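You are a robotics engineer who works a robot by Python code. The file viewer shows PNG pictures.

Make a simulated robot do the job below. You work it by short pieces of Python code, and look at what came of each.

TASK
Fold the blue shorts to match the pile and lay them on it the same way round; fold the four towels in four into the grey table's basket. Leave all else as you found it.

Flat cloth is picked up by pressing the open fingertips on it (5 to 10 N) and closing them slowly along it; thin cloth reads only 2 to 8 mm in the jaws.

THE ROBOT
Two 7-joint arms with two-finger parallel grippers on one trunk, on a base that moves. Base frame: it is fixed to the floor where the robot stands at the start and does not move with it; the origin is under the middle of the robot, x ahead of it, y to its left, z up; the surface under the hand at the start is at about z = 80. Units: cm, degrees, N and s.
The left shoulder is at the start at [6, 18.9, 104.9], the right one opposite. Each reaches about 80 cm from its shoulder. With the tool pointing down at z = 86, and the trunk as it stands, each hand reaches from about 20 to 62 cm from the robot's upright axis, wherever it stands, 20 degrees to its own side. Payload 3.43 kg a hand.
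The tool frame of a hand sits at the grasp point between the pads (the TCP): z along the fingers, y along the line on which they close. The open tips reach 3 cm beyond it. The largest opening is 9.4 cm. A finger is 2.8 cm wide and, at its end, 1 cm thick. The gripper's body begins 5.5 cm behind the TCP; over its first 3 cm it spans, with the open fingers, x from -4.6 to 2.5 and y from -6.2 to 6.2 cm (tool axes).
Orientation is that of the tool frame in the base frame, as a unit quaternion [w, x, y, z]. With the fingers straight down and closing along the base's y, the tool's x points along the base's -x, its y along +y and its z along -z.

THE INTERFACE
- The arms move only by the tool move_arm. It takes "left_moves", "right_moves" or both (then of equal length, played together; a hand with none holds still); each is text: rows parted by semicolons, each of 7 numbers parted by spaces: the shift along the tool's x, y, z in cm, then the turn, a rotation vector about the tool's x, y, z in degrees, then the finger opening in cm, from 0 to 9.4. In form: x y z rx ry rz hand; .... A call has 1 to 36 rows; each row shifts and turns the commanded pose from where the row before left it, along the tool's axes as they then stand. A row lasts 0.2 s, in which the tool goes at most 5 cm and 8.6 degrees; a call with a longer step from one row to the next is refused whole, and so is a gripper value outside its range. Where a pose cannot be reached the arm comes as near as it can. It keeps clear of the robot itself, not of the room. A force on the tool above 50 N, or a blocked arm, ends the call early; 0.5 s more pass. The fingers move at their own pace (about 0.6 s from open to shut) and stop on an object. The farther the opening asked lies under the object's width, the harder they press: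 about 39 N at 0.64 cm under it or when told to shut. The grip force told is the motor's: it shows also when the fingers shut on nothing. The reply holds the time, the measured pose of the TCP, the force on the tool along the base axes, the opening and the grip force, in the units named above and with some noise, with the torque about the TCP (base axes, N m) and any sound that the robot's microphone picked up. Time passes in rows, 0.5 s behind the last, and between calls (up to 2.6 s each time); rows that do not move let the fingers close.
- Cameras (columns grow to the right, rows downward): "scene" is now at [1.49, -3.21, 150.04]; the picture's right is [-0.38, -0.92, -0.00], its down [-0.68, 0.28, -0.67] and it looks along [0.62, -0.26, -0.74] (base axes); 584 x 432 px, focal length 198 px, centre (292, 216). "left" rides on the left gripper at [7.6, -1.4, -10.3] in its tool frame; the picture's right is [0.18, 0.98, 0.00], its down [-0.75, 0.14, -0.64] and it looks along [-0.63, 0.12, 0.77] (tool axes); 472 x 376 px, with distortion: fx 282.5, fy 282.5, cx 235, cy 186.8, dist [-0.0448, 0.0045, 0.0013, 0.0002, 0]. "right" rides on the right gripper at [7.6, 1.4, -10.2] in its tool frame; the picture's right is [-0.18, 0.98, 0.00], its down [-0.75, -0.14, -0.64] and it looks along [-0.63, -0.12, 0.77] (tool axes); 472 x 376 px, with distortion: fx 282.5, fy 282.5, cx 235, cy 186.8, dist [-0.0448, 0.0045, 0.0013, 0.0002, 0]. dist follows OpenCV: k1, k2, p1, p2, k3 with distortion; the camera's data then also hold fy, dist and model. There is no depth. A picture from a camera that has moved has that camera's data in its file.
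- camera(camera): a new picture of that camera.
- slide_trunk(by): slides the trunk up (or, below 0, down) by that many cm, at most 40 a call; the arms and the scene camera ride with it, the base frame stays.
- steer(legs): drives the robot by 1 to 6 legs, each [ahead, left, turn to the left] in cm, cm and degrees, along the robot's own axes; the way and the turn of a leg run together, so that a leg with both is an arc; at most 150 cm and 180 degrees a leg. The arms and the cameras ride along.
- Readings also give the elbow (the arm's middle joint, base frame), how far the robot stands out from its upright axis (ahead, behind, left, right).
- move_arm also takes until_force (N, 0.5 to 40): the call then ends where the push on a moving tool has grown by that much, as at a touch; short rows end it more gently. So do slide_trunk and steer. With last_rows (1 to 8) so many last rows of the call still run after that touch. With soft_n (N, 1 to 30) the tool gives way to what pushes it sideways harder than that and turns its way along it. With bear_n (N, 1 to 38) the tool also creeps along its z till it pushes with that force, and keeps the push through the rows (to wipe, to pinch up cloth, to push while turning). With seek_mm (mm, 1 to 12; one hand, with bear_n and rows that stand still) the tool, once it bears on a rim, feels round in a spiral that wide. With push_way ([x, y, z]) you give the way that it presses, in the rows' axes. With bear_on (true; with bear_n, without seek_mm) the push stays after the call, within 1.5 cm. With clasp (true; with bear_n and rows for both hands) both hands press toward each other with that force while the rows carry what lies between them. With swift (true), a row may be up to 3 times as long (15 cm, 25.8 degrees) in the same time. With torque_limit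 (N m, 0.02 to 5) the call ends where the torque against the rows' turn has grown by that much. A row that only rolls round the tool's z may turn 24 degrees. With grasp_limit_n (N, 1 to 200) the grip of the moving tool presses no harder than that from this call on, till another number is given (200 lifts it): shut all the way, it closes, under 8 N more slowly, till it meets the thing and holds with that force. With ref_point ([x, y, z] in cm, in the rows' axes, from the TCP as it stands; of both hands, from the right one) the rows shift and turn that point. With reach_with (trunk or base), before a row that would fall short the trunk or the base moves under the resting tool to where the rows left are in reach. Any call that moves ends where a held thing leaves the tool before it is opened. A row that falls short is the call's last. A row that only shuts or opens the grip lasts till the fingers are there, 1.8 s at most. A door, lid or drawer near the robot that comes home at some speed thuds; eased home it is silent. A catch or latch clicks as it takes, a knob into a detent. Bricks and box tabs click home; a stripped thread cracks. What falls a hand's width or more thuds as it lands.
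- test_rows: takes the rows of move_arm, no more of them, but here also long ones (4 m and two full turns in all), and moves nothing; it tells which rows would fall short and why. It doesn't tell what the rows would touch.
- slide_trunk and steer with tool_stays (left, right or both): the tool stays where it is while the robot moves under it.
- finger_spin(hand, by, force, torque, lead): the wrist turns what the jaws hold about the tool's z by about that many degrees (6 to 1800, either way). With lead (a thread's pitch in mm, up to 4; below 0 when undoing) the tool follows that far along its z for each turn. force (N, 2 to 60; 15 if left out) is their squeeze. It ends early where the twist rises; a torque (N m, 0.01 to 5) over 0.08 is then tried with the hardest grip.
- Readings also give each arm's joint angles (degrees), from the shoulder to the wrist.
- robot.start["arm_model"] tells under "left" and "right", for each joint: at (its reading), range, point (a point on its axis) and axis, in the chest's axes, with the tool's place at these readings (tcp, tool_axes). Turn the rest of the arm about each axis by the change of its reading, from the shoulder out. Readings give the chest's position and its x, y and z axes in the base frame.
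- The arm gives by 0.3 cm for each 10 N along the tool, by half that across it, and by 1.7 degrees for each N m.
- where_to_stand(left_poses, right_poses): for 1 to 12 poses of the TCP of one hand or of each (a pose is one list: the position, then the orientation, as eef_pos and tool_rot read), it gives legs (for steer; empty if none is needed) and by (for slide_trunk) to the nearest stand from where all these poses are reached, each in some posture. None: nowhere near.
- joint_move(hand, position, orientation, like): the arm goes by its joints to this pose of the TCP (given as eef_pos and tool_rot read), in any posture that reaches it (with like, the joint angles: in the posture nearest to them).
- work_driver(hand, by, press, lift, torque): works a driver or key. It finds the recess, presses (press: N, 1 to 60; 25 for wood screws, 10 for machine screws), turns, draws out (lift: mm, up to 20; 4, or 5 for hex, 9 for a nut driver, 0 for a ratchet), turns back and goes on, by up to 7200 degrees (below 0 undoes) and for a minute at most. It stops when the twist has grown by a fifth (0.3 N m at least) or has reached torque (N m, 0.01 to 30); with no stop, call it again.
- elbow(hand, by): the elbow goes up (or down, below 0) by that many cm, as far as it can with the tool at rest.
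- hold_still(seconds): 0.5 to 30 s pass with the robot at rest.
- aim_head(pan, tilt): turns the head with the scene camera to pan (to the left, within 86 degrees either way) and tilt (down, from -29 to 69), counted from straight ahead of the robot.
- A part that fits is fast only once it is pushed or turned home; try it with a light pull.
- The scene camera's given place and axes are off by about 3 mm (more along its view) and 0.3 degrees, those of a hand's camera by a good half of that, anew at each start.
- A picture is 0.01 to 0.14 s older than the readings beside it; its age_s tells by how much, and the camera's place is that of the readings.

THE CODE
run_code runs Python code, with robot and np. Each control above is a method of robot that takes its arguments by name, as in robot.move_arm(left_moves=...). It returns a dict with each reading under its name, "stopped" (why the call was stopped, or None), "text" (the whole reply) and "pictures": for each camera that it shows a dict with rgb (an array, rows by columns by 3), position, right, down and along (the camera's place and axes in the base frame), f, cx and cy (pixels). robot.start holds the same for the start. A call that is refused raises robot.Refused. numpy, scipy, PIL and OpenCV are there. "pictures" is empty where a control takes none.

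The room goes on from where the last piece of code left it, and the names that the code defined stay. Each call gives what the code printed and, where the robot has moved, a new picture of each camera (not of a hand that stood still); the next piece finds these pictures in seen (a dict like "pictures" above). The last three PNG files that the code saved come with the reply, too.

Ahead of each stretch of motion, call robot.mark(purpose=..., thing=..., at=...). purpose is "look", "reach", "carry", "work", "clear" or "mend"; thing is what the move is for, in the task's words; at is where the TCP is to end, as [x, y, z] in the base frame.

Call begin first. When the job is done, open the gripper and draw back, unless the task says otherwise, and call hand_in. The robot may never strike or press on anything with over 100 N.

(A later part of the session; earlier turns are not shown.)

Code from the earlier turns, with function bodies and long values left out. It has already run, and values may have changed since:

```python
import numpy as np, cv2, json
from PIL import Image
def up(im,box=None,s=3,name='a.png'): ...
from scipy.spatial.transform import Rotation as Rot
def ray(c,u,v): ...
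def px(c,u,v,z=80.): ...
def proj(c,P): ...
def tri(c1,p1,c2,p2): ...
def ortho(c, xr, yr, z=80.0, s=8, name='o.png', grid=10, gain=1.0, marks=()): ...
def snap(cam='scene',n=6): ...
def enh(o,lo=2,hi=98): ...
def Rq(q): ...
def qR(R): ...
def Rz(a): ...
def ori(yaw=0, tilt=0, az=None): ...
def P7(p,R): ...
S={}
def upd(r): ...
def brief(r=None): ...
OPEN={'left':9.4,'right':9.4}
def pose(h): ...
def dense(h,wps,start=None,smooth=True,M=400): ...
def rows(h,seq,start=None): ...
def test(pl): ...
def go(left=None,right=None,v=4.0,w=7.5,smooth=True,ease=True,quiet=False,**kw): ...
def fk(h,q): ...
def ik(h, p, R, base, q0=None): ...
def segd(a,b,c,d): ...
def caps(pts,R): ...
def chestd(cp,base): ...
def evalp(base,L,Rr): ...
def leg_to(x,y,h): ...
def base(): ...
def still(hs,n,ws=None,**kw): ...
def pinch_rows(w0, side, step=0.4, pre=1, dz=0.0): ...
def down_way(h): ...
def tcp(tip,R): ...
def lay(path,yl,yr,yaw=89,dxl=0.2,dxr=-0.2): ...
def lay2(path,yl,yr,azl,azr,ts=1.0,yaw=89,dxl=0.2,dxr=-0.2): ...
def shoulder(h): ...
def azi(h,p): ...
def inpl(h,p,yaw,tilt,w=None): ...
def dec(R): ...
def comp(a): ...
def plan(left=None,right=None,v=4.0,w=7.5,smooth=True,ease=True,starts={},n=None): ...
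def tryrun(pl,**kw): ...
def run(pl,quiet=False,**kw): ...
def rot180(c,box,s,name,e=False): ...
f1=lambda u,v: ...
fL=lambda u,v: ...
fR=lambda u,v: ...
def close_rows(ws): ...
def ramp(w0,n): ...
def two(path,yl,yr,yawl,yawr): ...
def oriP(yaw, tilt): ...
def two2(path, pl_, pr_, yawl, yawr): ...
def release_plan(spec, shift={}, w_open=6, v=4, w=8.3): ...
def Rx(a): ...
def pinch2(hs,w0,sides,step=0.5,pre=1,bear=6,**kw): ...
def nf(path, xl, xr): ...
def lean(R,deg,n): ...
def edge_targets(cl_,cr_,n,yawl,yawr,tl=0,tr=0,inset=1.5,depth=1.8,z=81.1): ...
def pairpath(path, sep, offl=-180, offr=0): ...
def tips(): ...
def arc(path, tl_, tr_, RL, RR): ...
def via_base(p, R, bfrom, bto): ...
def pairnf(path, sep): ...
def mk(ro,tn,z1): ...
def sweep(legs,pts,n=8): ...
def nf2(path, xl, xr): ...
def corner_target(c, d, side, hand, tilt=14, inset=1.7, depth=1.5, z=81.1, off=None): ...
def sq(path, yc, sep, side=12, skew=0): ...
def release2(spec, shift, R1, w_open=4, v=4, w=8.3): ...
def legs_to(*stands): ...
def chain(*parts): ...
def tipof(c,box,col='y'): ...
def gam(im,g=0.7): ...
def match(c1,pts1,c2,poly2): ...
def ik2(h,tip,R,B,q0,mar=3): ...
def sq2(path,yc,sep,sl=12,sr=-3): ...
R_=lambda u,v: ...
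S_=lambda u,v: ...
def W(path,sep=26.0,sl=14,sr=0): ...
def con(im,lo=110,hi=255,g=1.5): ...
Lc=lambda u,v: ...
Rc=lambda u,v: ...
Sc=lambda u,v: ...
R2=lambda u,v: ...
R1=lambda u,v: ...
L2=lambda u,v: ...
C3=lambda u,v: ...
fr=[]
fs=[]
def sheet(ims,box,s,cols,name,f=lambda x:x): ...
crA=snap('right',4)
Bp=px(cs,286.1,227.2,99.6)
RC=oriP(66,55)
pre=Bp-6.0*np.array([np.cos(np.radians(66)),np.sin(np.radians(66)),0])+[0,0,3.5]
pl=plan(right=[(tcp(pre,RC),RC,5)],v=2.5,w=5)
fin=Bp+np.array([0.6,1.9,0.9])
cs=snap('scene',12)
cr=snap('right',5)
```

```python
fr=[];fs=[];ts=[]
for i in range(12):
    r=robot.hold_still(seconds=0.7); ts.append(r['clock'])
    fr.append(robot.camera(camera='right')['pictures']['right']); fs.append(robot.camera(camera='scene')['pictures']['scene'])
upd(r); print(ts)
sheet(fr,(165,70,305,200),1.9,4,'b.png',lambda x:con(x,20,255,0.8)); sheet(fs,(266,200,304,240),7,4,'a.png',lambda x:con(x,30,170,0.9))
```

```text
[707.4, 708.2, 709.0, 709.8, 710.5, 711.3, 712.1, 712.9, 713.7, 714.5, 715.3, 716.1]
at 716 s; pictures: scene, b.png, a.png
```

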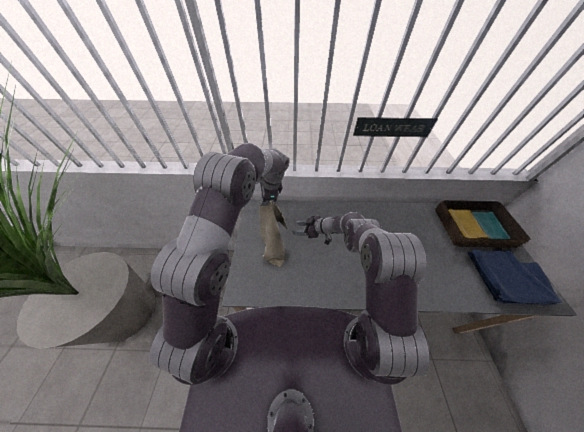

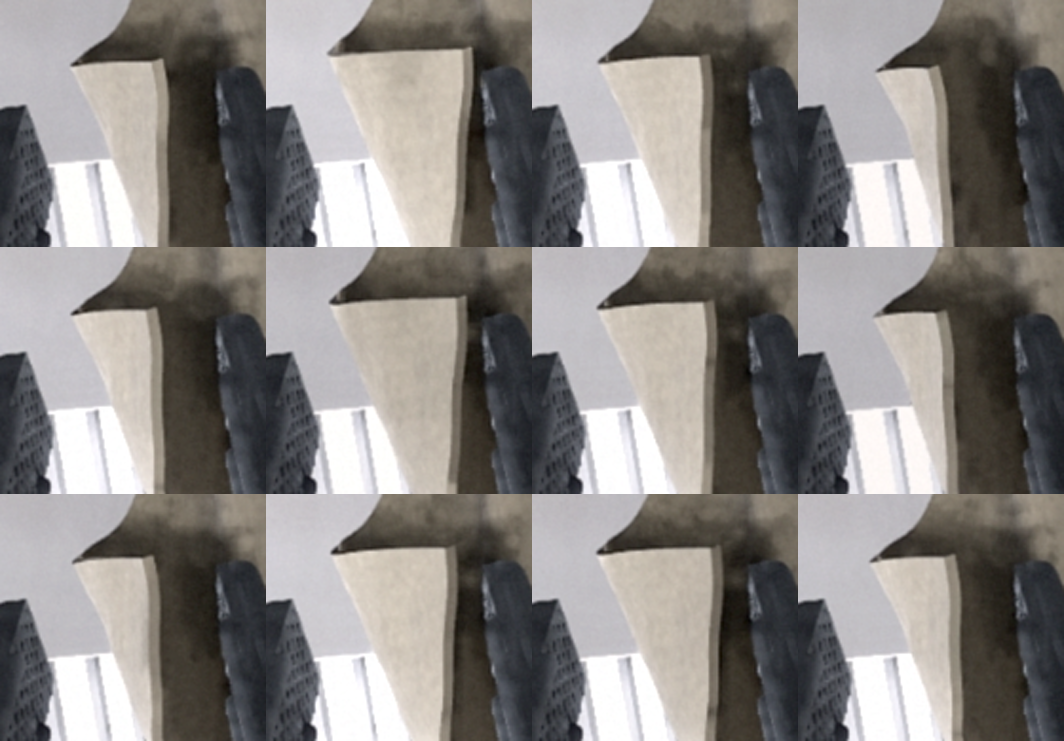

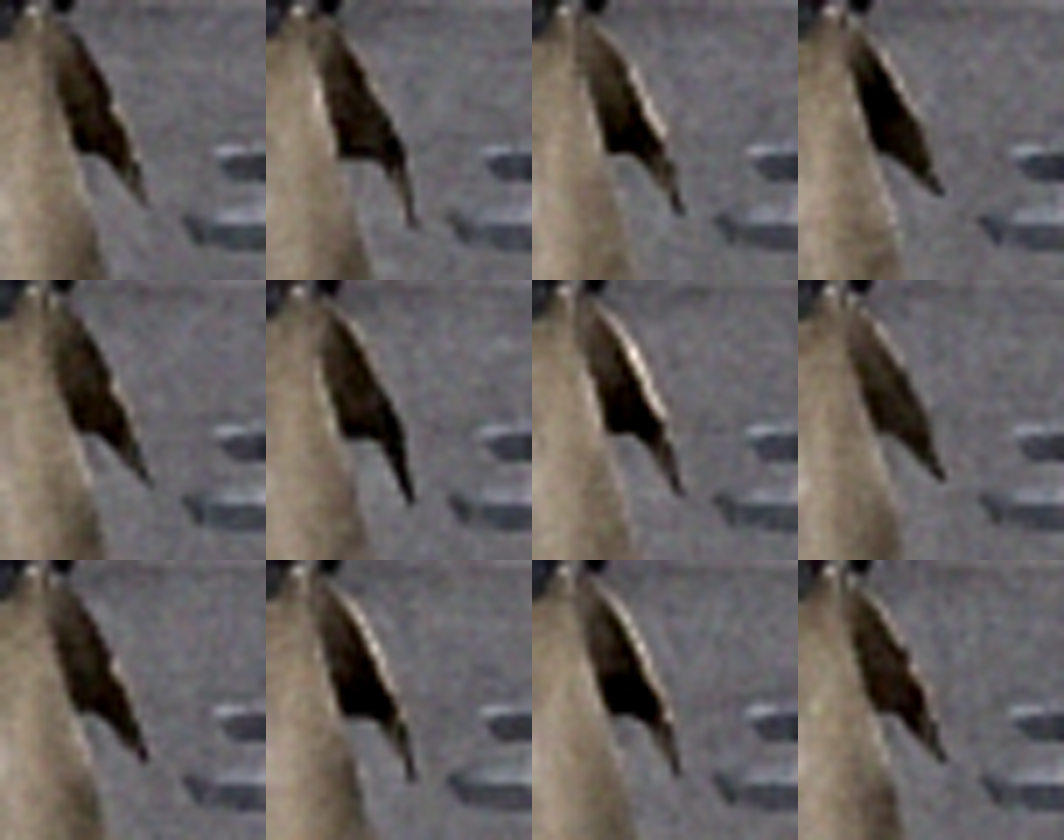

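```python
R4=lambda u,v:(165+u/1.9-0.24,70+v/1.9-0.24); S4=lambda u,v:(266+u/7-0.43,200+v/7-0.43)
for i,(a,c) in {0:((158,59),(147,207)),1:((203,47),(148,228)),2:((172,55),(148,215)),3:((135,66),(143,194)),10:((184,51),(147,217)),11:((150,61),(144,203))}.items():
    print(i,tri(fs[i],S4(*c),fr[i],R4(*a)))
i=2
up(con(fs[i]['rgb'],30,170,0.9),(266,200,304,240),22,'a.png'); up(con(fr[i]['rgb'],20,255,0.8),(165,60,305,240),5,'b.png')
```

```text
0 (array([ 61.95, -22.57, 100.07]), np.float64(0.318854860240677))
1 (array([ 60.1 , -22.66, 100.1 ]), np.float64(0.28349892307025354))
2 (array([ 61.29, -22.65, 100.07]), np.float64(0.3792767817221093))
3 (array([ 63.11, -22.26, 100.02]), np.float64(0.3247498835945962))
10 (array([ 60.96, -22.56, 100.08]), np.float64(0.12048442449704484))
11 (array([ 62.37, -22.35, 100.  ]), np.float64(0.3725561733467536))
at 716 s; pictures: a.png, b.png
```

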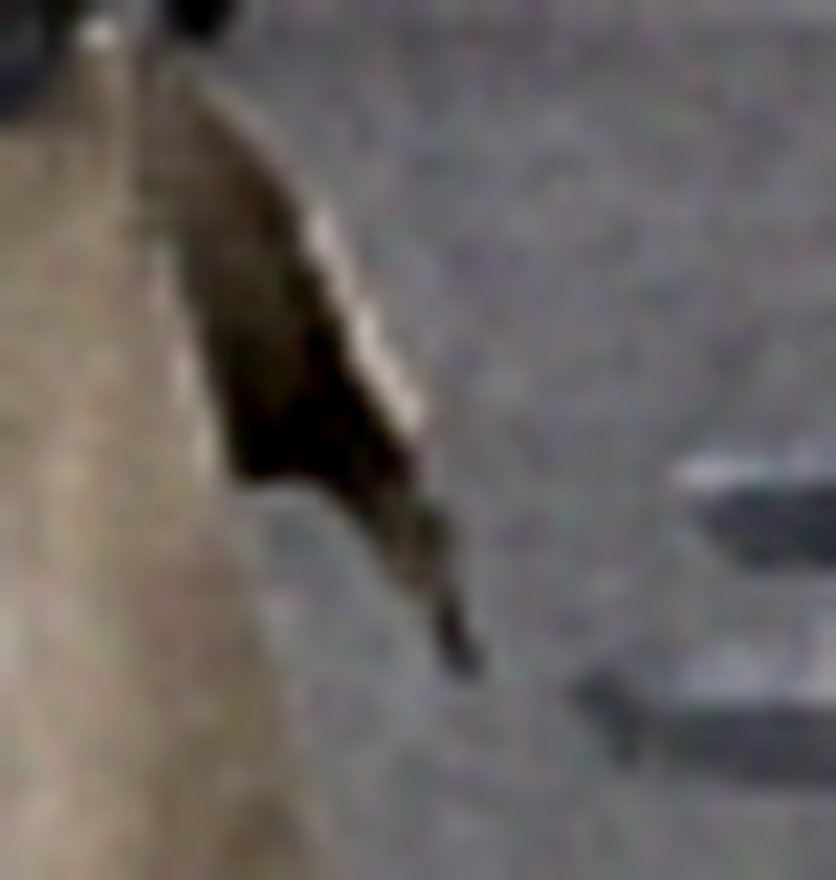

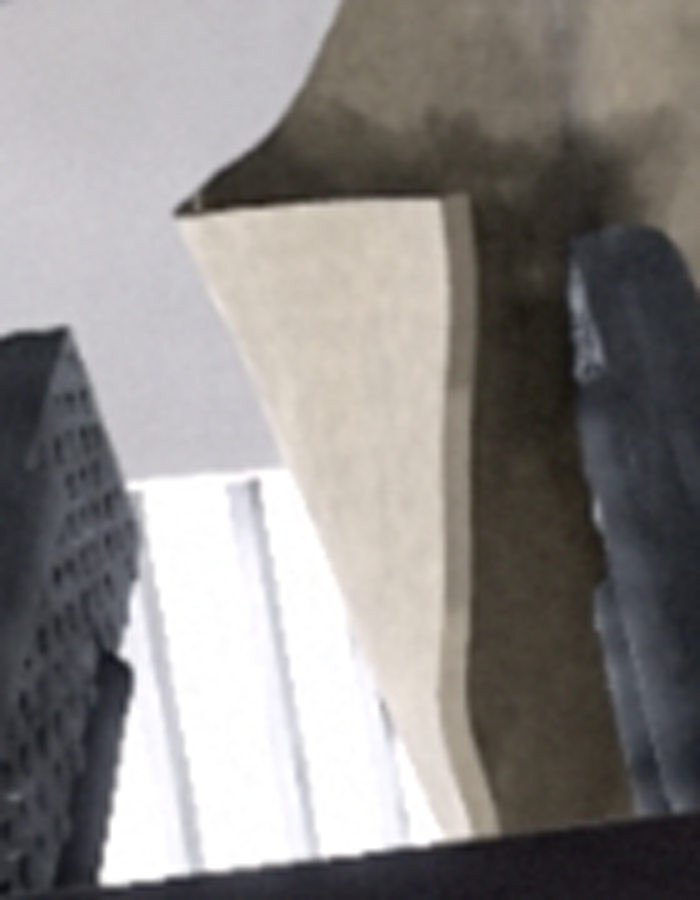

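```python
R5=lambda u,v:(165+u/5-0.4,60+v/5-0.4); S5=lambda u,v:(266+u/22-0.48,200+v/22-0.48)
c_s,c_r=fs[2],fr[2]
D,e=tri(c_s,S5(468,675),c_r,R5(457,195)); print(D,e)
E=match(c_r,[R5(*p) for p in[(400,197),(330,200),(260,206),(180,213)]],c_s,[S5(*p) for p in[(468,675),(430,615),(385,560),(340,500),(300,483),(240,480)]])
H=match(c_r,[R5(*p) for p in[(462,300),(458,450),(455,600),(458,720),(485,830)]],c_s,[S5(*p) for p in[(468,675),(455,590),(440,510),(415,420),(365,335),(320,230),(270,150),(200,80)]])
```

```text
[ 61.27 -22.68 100.1 ] 0.28840784706850525
[244.6  99. ] [ 62.66 -21.9   99.79] 0.0 0.82
[230.6  99.6] [ 64.37 -20.96  99.31] 0.0 1.69
[216.6 100.8] [ 66.38 -19.85  98.79] 0.0 2.66
[200.6 102.2] [ 68.55 -18.56  97.97] 0.82 4.0
[257.  119.6] [ 61.64 -22.48 101.57] 0.02 0.66
[256.2 149.6] [ 62.17 -22.23 103.64] 0.01 1.55
[255.6 179.6] [ 62.75 -21.86 105.84] 0.0 2.48
[256.2 203.6] [ 63.28 -21.3  107.77] 0.01 3.3
[261.6 225.6] [ 63.44 -20.59 109.74] 0.01 4.03
at 716 s; pictures: none, as the robot has not moved
```

```python
D=np.array([61.6,-22.5,100.05]); hem=np.array([0.22,0.13,0.97]); hem/=np.linalg.norm(hem); ed=np.array([0.84,0.50,-0.22]); ed-=hem*(ed@hem); ed/=np.linalg.norm(ed)
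F1=np.c_[-hem,np.cross(ed,-hem),ed]; fin=D+1.55*hem+1.9*ed; qr=np.array(S['right_joint angles'])
q,dev,Rn=ik2('right',fin,F1,base(),qr,mar=6); print(fin,np.round(q),dev,dec(Rn))
for yw,t in ((40,68),(45,65),(45,70),(50,65),(50,70),(55,65)):
    R=oriP(yw,t); q,e,_=ik('right',tcp(fin,R),R,base(),qr)
    wp=fin-4.5*R[:,2]
    print(yw,t,np.round(q),round(e,1),np.round(np.degrees(Rot.from_matrix(F1.T@R).as_rotvec())),R.T@(D-tcp(fin,R)),test(plan(right=[(tcp(wp,R),R,5),(tcp(fin,R),R,5)],v=2,w=5))[:90])
```

```text
[ 63.52 -21.36 101.06] [ -16.   65.   79.    8.  157.   49. -166.] [-3.09  0.94  2.44] [30.66 61.68 41.59]
40 68 [ -13.   61.   79.   11.  142.   43. -161.] 0.0 [-9.  7. -3.] [1.77 0.36 1.34] every row is in reach
45 65 [ -11.   60.   78.   10.  130.   41. -153.] 0.0 [-13.  10.  -5.] [1.83 0.55 1.47] every row is in reach
45 70 [ -11.   65.   75.   10.  133.   47. -157.] 0.0 [-14.   5.  -4.] [1.69 0.55 1.31] every row is in reach
50 65 [  -9.   63.   73.   11.  120.   43. -149.] 0.0 [-18.  10.  -7.] [1.81 0.74 1.52] every row is in reach
50 70 [  -9.   67.   71.   10.  124.   49. -153.] 0.0 [-18.   5.  -6.] [1.67 0.74 1.37] every row is in reach
55 65 [  -7.   65.   68.   13.  112.   46. -145.] 0.0 [-23.  10.  -8.] [1.78 0.92 1.58] every row is in reach
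at 716 s; pictures: scene
```

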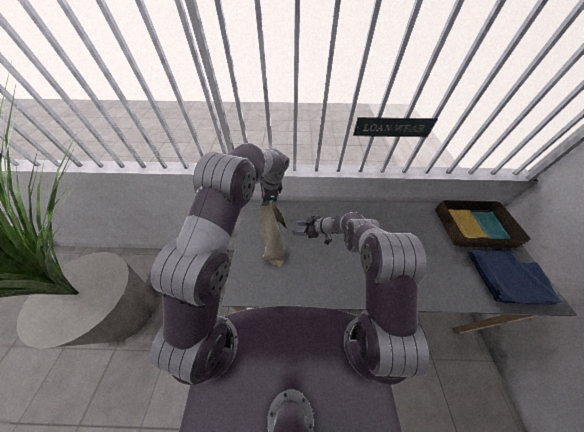

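```python
RC=oriP(47,68); fin=D+1.6*hem+2.0*ed+np.array([-0.2,0.2,0]); wp=fin-4.5*RC[:,2]+[0.2,-0.4,-0.2]; print(RC.T@(D-tcp(fin,RC)))
RCm=oriP(52,64)
pl=plan(right=[(tcp(wp,RCm),RCm,5),(tcp(fin,RC),RC,4)],v=1.6,w=4)
tryrun(pl); print(tips())
fr=[];fs=[]
for i in range(4):
    r=robot.hold_still(seconds=0.7)
    fr.append(robot.camera(camera='right')['pictures']['right']); fs.append(robot.camera(camera='scene')['pictures']['scene'])
upd(r)
sheet(fr,(160,70,310,230),3.2,2,'b.png',lambda x:con(x,20,255,0.8)); sheet(fs,(266,205,314,250),10,2,'a.png',lambda x:con(x,30,170,0.9))
```

```text
[1.81 0.37 1.3 ]
t 719.4 stopped: None base [3.75, -25.09, -0.0] chest z 138.28
  left [ 58.42 -14.87 125.88] z-axis [ 0.13  0.28 -0.95] y-axis [0.96 0.21 0.19] F [0.9, -0.9, -0.3] w 0.25 gf 38.8 q [-17.3, 35.5, 15.6, 74.6, -22.5, 54.0, -45.7]
  right [ 61.58 -23.15 102.26] z-axis [ 0.64  0.67 -0.37] y-axis [-0.73  0.69 -0.  ] F [1.5, 3.1, 0.6] w 4.09 gf 0.0 q [-10.6, 62.8, 75.0, 11.3, 129.7, 45.3, -155.0]
  >> right joints allow a turn about the tool's z of: [340.0, -20.0]
  >> stops so far: 1
[array([ 58.81, -14.02, 123.03]), array([ 63.49, -21.13, 101.14])]
at 722 s; pictures: scene, right, b.png, a.png
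```

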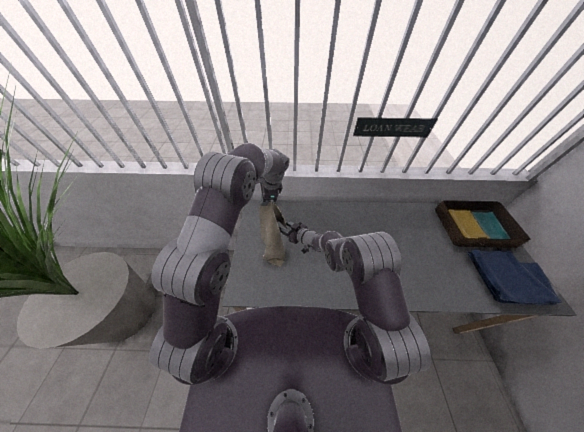

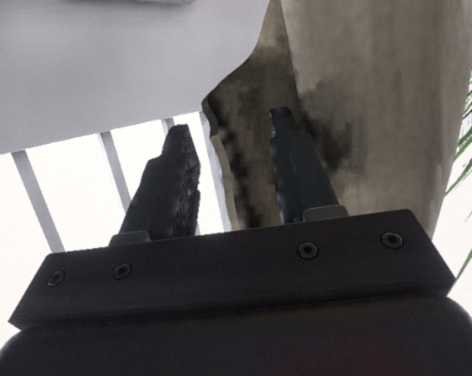

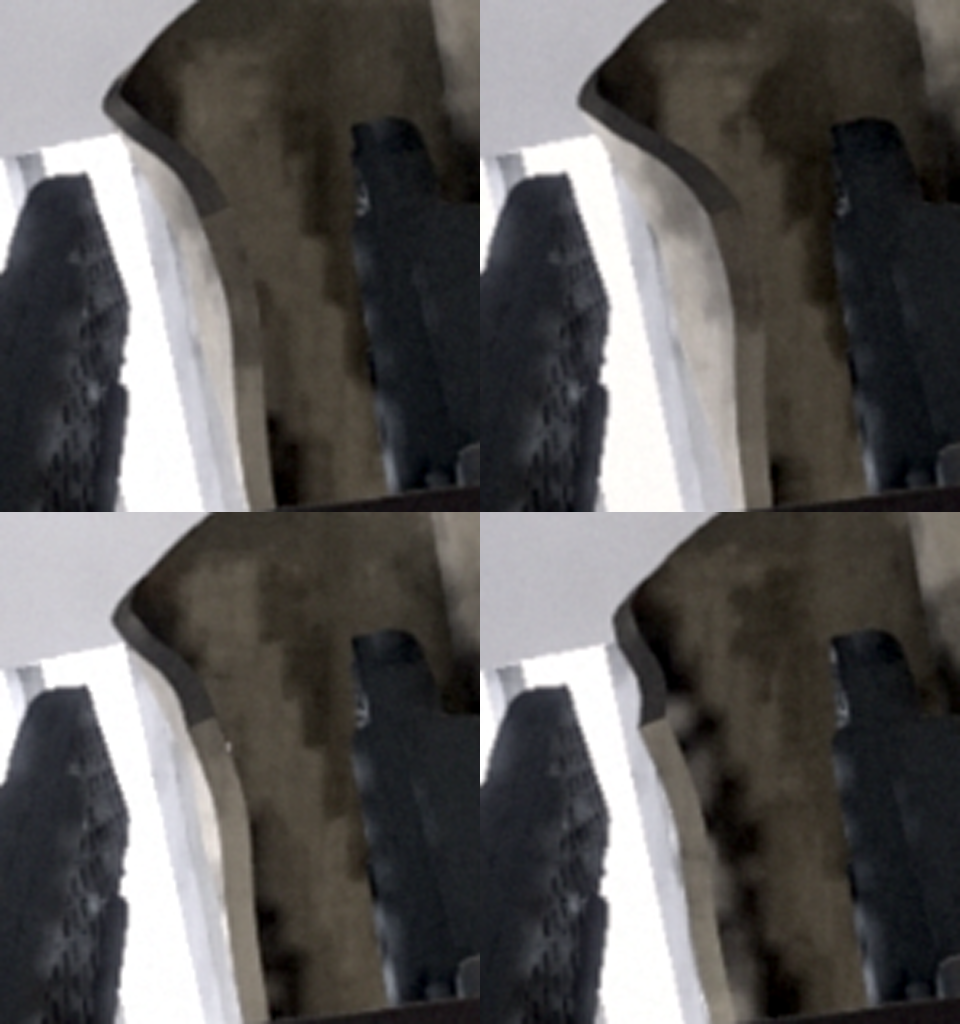

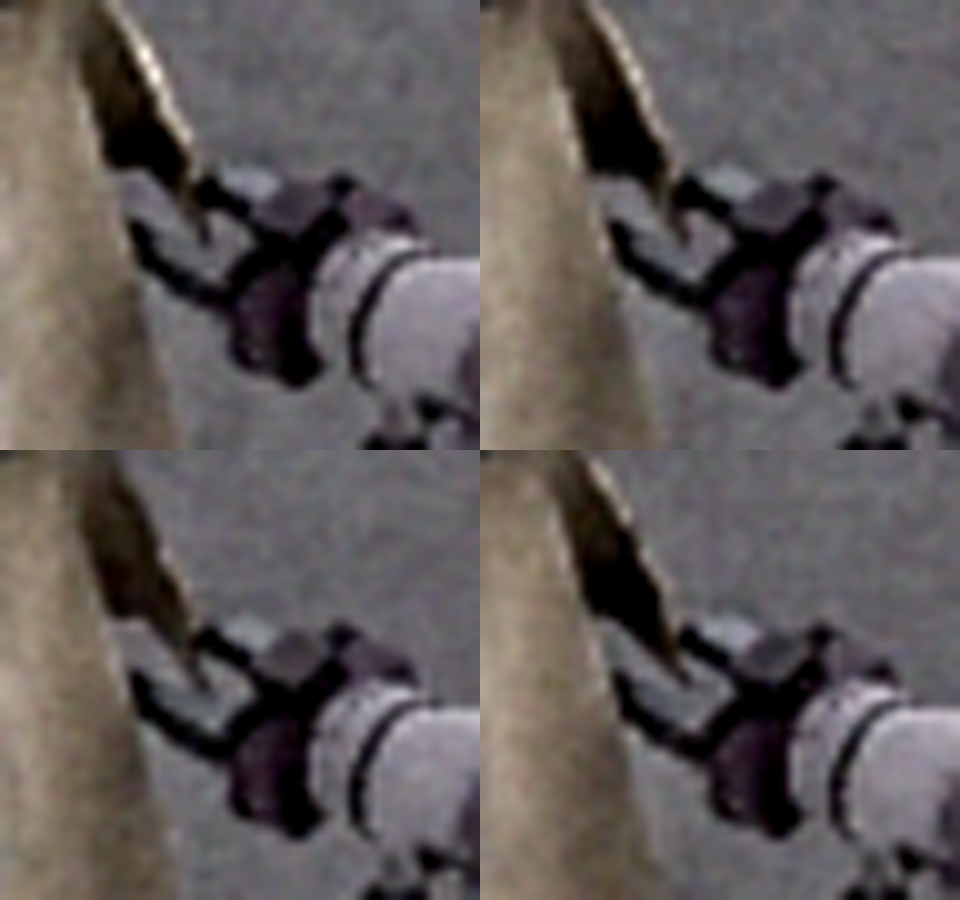

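```python
robot.mark(purpose='work',thing='beige towel second corner (grip)',at=[float(x) for x in pose('right')[0]])
upd(robot.move_arm(right_moves='0 0 0 0 0 0 2.6; 0 0 0.1 0 0 0 1.4; 0 0 0 0 0 0 0')); OPEN['right']=0; brief()
cr=snap('right',3); cs=snap('scene',6)
up(con(cr['rgb'],10,255,0.7),(150,50,330,245),5,'b.png'); up(con(cs['rgb'],30,170,0.9),(250,195,320,275),12,'a.png')
print(tips(),np.linalg.norm(tips()[0]-tips()[1]))
```

```text
t 723.6 stopped: None base [3.75, -25.09, -0.0] chest z 138.28
  left [ 58.43 -14.86 125.87] z-axis [ 0.13  0.28 -0.95] y-axis [0.96 0.21 0.19] F [1.0, -0.9, -0.4] w 0.25 gf 38.9 q [-17.3, 35.5, 15.6, 74.6, -22.5, 54.0, -45.7]
  right [ 61.67 -23.08 102.25] z-axis [ 0.63  0.68 -0.37] y-axis [-0.73  0.68  0.  ] F [1.5, 3.0, 0.9] w 0.65 gf 38.9 q [-10.7, 63.1, 74.6, 11.3, 129.6, 45.1, -154.7]
  >> right joints allow a turn about the tool's z of: [340.0, -20.0]
  >> stops so far: 1
[array([ 58.82, -14.01, 123.02]), array([ 63.57, -21.05, 101.13])] 23.484886887878588
at 724 s; pictures: scene, right, b.png, a.png
```

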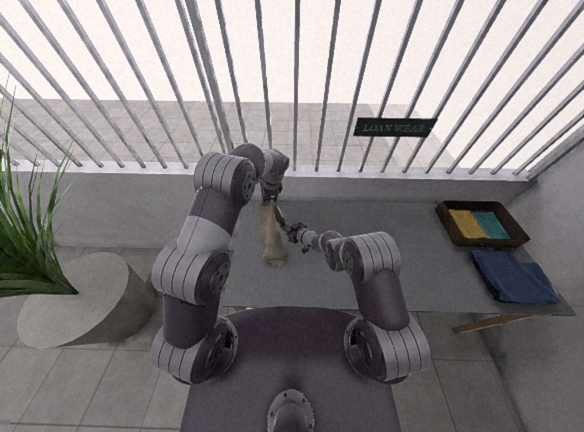

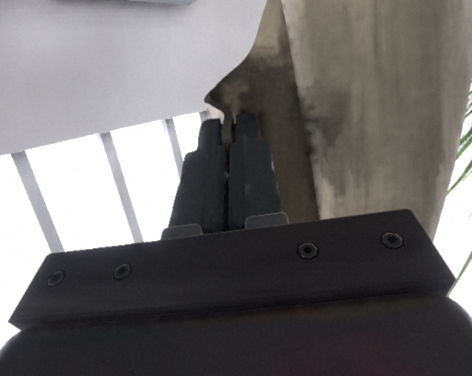

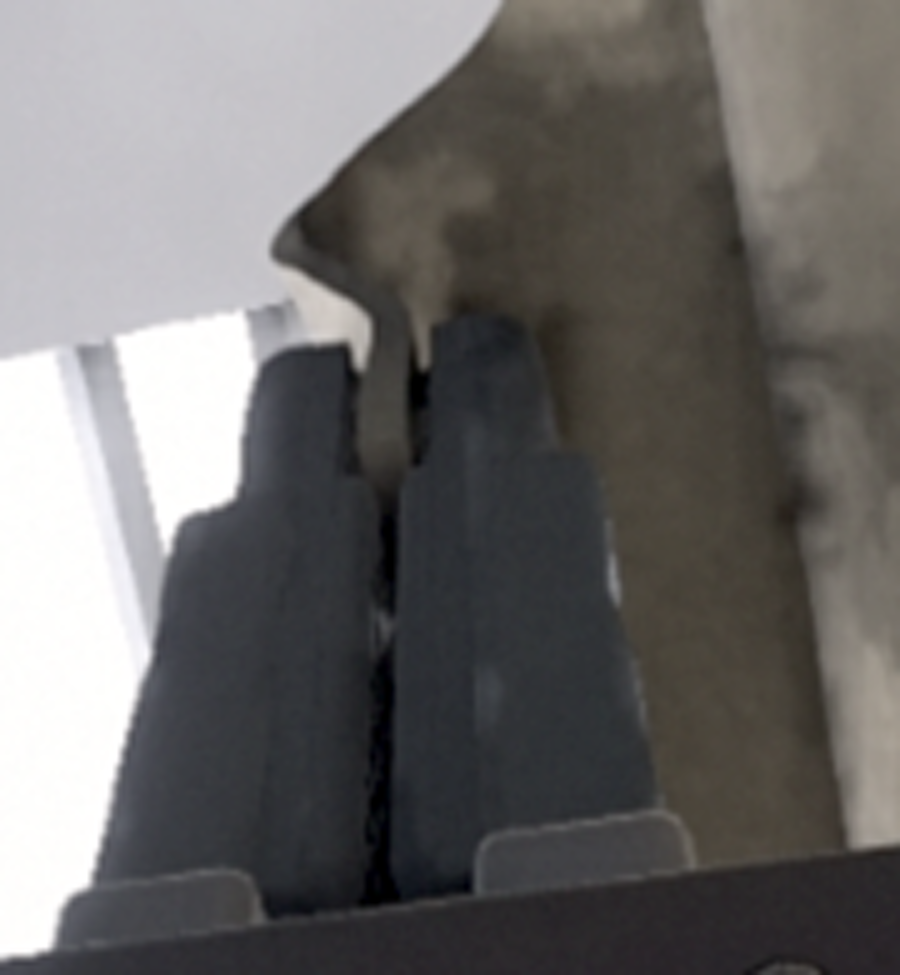

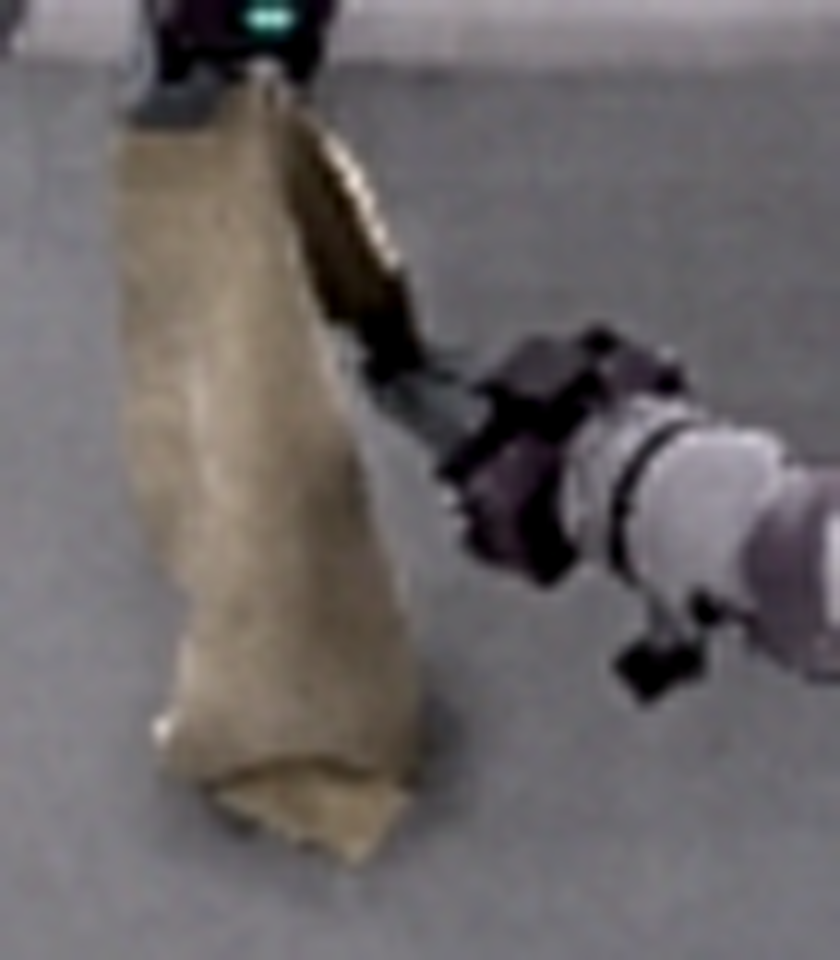

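```python
tl0,tr0=tips(); m0=(tl0+tr0)/2; aL0=dec(pose('left')[1]); aR0=dec(pose('right')[1]); d0=(tl0-tr0)/np.linalg.norm(tl0-tr0); print(d0)
XB=base()[0]; yc=-25.; 
Le,Re=sq2([(XB+60.8,124.5,28)],yc,24.5,12,8); aL1=dec(Le[0][1]); aR1=dec(Re[0][1]); print(aL0,aL1,aR0,aR1)
Lw=[];Rw=[]
for f,ang in ((0.25,36),(0.5,55),(0.75,74),(1,90)):
    m=m0+f*(np.array([XB+60.8,yc,124.5])-m0); a=np.radians(ang); d=np.array([d0[0]*(1-f),np.sin(a),np.cos(a)]); d*= (23.3 if f<1 else 24.5)/2/np.linalg.norm(d)
    A_=comp(aL0+f*(aL1-aL0)); Bq=comp(aR0+f*(aR1-aR0))
    Lw.append((tcp(m+d,A_),A_,0)); Rw.append((tcp(m-d,Bq),Bq,0)); print(m+d,m-d)
pl=plan(left=Lw,right=Rw,v=2.2,w=4.5)
print(len(pl['left']),test(pl))
for h in pl:
    q=np.array(S[h+'_joint angles'])
    for p,R,w in pl[h][2::3]+pl[h][-1:]:
        q,e,_=ik(h,p,R,base(),q); print(h,np.round(q),round(e,2))
```

```text
[-0.2   0.3   0.93]
[-76.27   7.52  16.47] [-93.    27.58 -12.49] [46.76 46.55 49.54] [92.   27.81  8.33]
[ 60.39 -12.63 124.5 ] [ 63.89 -26.17 105.86]
[ 61.91 -11.77 124.93] [ 64.26 -30.76 111.64]
[ 63.44 -11.95 124.6 ] [ 64.62 -34.32 118.19]
[ 64.97 -12.75 124.5 ] [ 64.97 -37.25 124.5 ]
17 every row is in reach
left [-14.  33.  16.  77. -19.  49. -53.] 0.0
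left [-11.  30.  17.  79. -14.  42. -62.] 0.0
left [ -8.  29.  18.  81.  -6.  35. -73.] 0.0
left [ -5.  28.  20.  82.   5.  29. -87.] 0.0
left [  -3.   26.   23.   81.   20.   25. -105.] 0.0
left [  -2.   25.   26.   79.   29.   24. -115.] 0.0
right [  -8.   48.   81.   18.  122.   38. -158.] 0.0
right [  -5.   32.   83.   29.  111.   30. -158.] 0.0
right [  -4.   22.   75.   44.   94.   23. -153.] 0.0
right [  -4.   20.   56.   63.   71.   18. -141.] 0.0
right [  -4.   22.   37.   74.   32.   19. -111.] 0.0
right [  -5.   22.   33.   74.   15.   23. -100.] 0.0
at 724 s; pictures: scene
```

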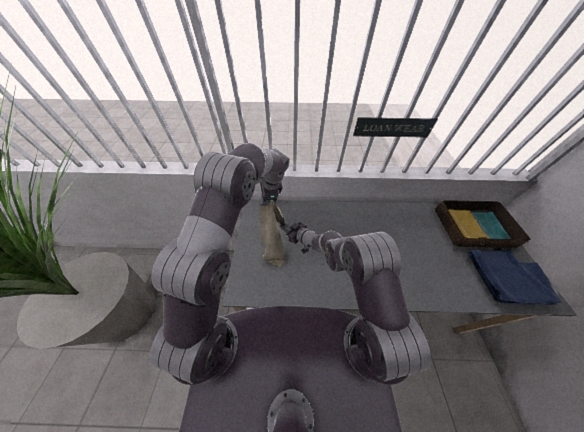

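```python
robot.mark(purpose='work',thing='beige towel (spread by its hem)',at=[float(x) for x in pl['right'][-1][0]])
run(pl); print(tips())
cs=snap('scene',6); cr=snap('right',2); cl=snap('left',2)
up(con(cs['rgb'],30,190,0.9),(240,160,350,270),9,'a.png'); up(gam(cr['rgb'],0.9),None,2,'b.png'); up(gam(cl['rgb'],0.9),None,2,'c.png')
```

```text
t 728.1 stopped: None base [3.75, -25.09, -0.0] chest z 138.74
  left [ 63.56 -12.15 127.1 ] z-axis [ 0.46 -0.21 -0.86] y-axis [0.88 0.   0.47] F [1.0, -1.3, 0.2] w 0.25 gf 39.0 q [-1.8, 23.6, 29.9, 77.4, 30.1, 23.2, -116.4]
  right [ 63.54 -37.65 127.09] z-axis [ 0.46  0.15 -0.87] y-axis [-0.88 -0.   -0.47] F [0.6, 1.3, 0.0] w 0.59 gf 39.5 q [-4.7, 27.8, 20.8, 83.6, 17.9, 20.1, -102.6]
  >> left joints allow a turn about the tool's z of: [60.0, -290.0]
  >> right joints allow a turn about the tool's z of: [270.0, -70.0]
  >> stops so far: 1
[array([ 64.95, -12.78, 124.52]), array([ 64.93, -37.21, 124.47])]
at 729 s; pictures: scene, right, left, a.png, b.png, c.png
```

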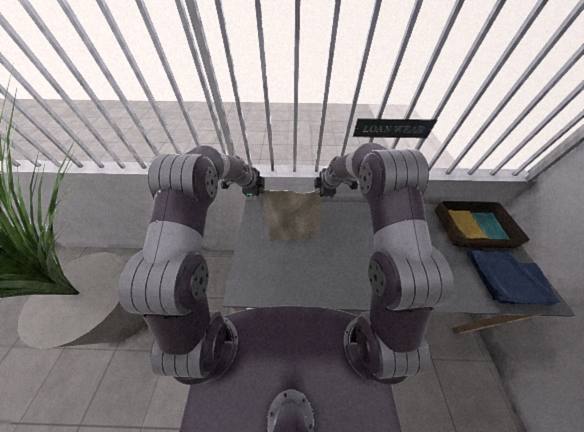

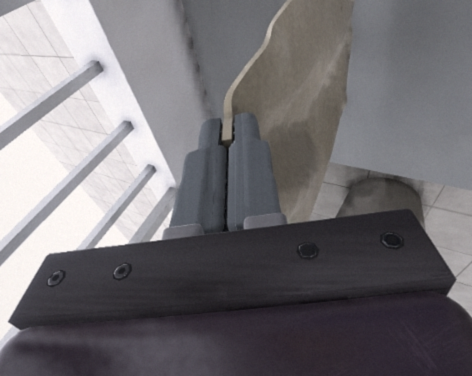

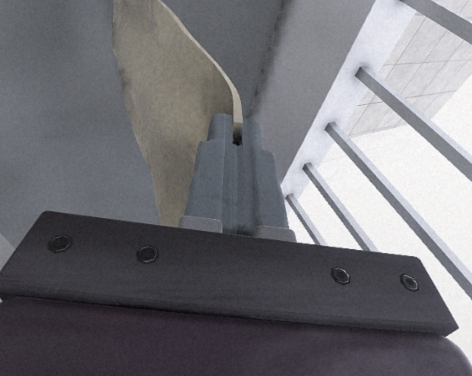

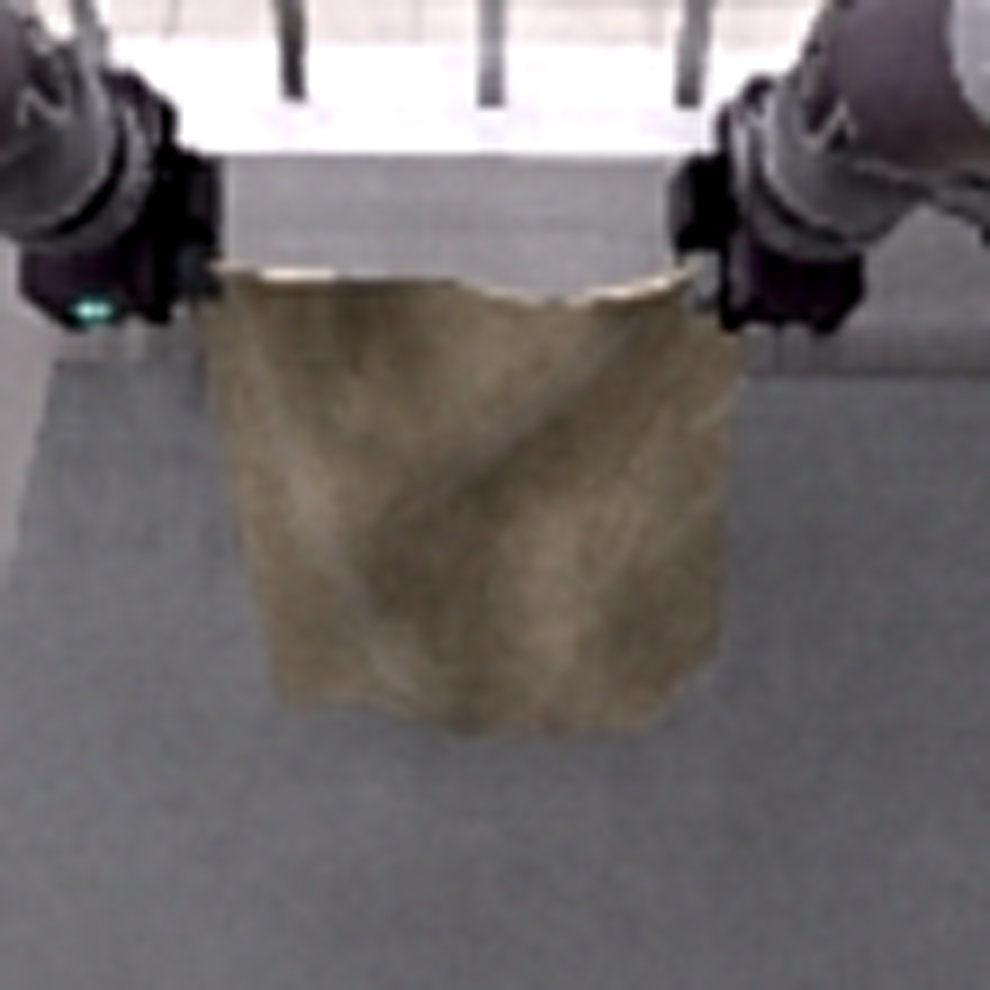

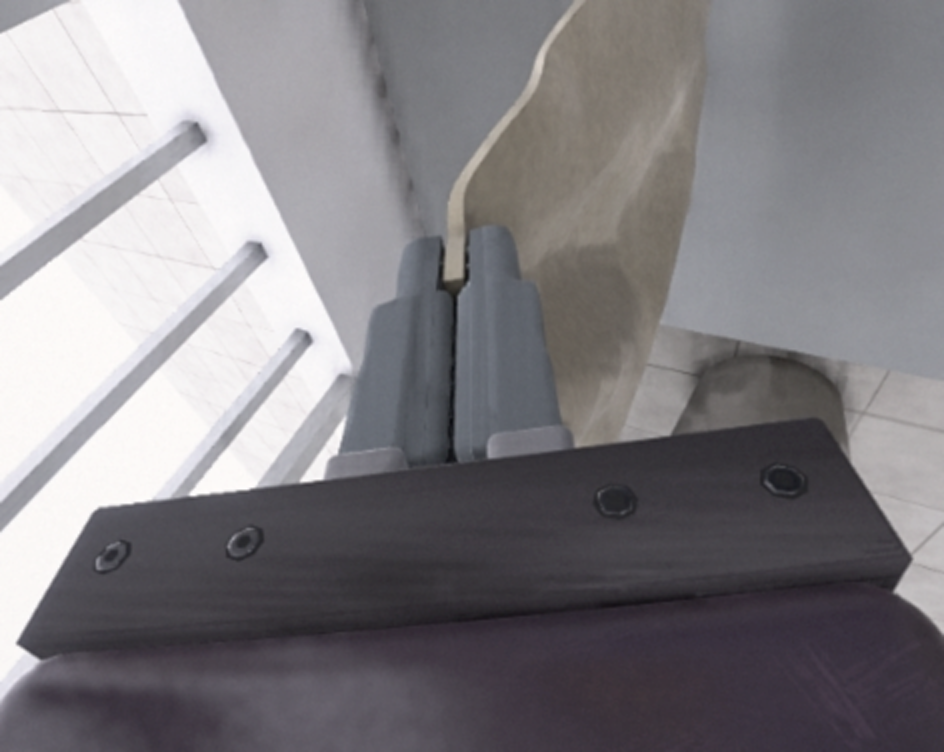

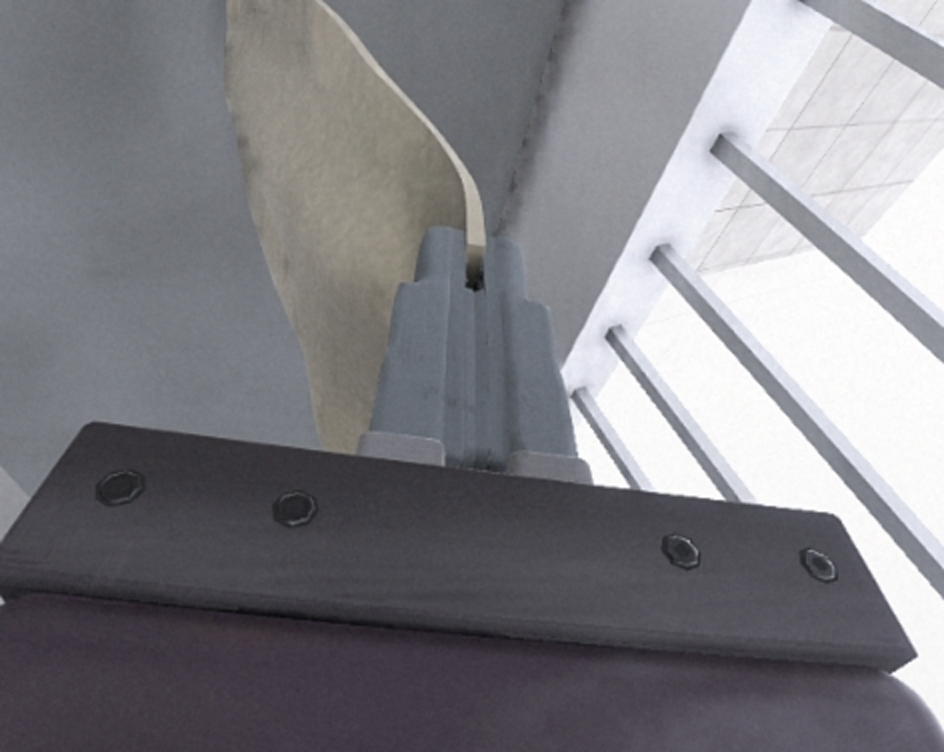

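```python
robot.mark(purpose='work',thing='beige towel (trunk to folding height)',at=[float(x) for x in pose('right')[0]])
upd(robot.slide_trunk(by=-19,tool_stays='both')); brief(); print(tips())
fr=[];fs=[];fl=[]
for i in range(6):
    r=robot.hold_still(seconds=0.5)
    fr.append(robot.camera(camera='right')['pictures']['right']); fs.append(robot.camera(camera='scene')['pictures']['scene']); fl.append(robot.camera(camera='left')['pictures']['left'])
upd(r)
sheet(fr,(210,0,390,230),1.9,3,'b.png',lambda x:con(x,20,255,0.8)); sheet(fs,(250,140,335,235),4,3,'a.png',lambda x:con(x,30,170,0.9))
```

```text
t 733.1 stopped: None base [3.75, -25.09, -0.0] chest z 119.98
  left [ 63.52 -12.13 127.23] z-axis [ 0.46 -0.21 -0.86] y-axis [0.88 0.   0.47] F [1.6, -0.9, 0.0] w 0.25 gf 38.9 q [-1.8, 17.7, 16.6, 65.7, 14.4, 52.1, -97.3]
  right [ 63.51 -37.66 127.14] z-axis [ 0.46  0.14 -0.87] y-axis [-0.88  0.   -0.47] F [0.7, 1.3, -0.1] w 0.59 gf 39.0 q [-4.7, 19.8, 12.3, 68.1, 7.7, 51.5, -90.5]
  >> stops so far: 1
[array([ 64.91, -12.76, 124.65]), array([ 64.9 , -37.23, 124.52])]
at 736 s; pictures: scene, b.png, a.png
```

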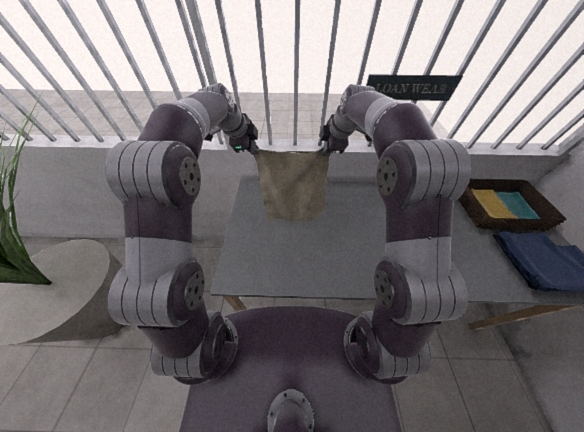

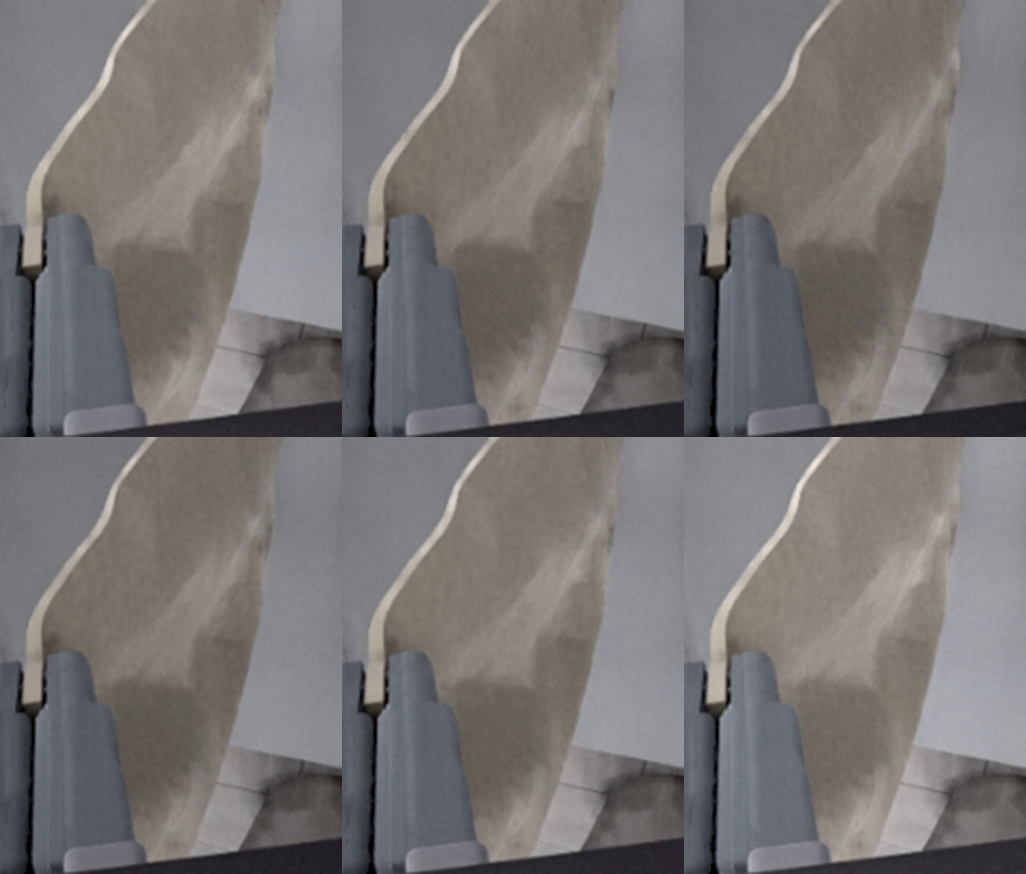

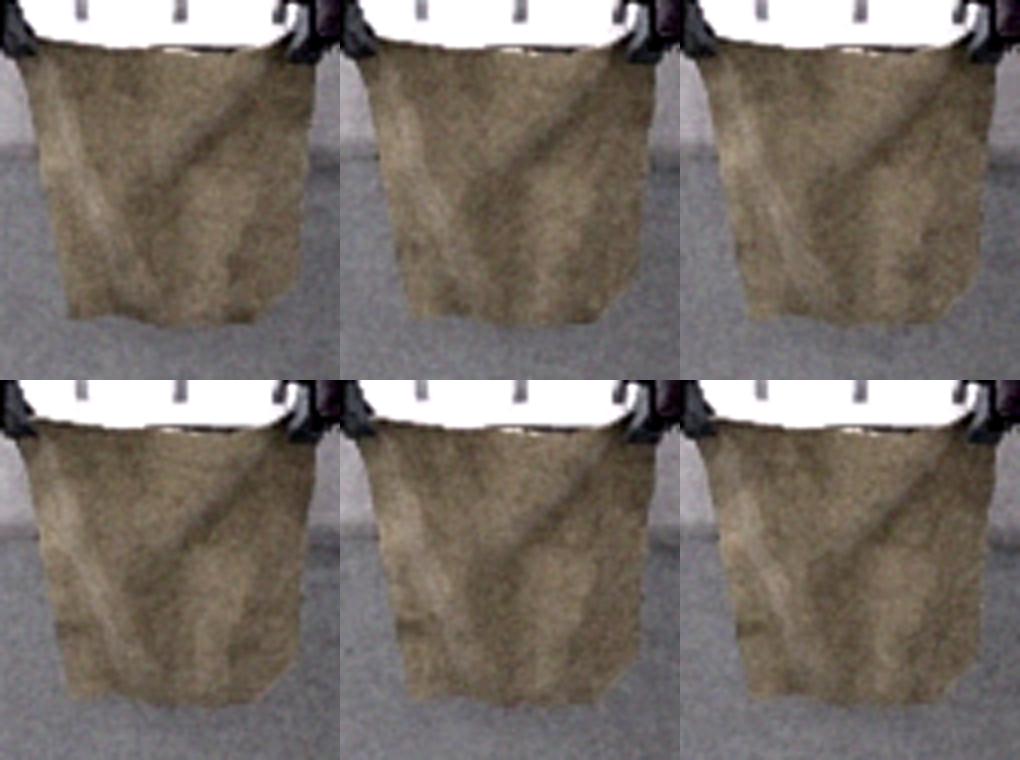

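```python
cs=snap('scene',16); cr=snap('right',6); cl=snap('left',6)
up(con(cs['rgb'],50,150,1.0),(255,180,335,230),13,'a.png'); up(con(cr['rgb'],60,200,1.0),(210,0,390,230),4,'b.png'); up(con(cl['rgb'],60,200,1.0),(80,0,260,230),4,'c.png')
for P in ([66,-10.5,84],[66,-25,84],[66,-39.5,84],[71,-38,84]): print(P,proj(cs,P),proj(cr,P),proj(cl,P))
```

```text
[66, -10.5, 84] [263.06 219.7 ] [341.22 114.16] [105.78 -90.86]
[66, -25, 84] [291.58 219.75] [348.34  41.66] [119.09  25.73]
[66, -39.5, 84] [320.12 219.8 ] [358.13 -68.4 ] [128.24  99.84]
[71, -38, 84] [316.44 212.15] [320.06 -50.56] [152.62  90.41]
at 736 s; pictures: a.png, b.png, c.png
```

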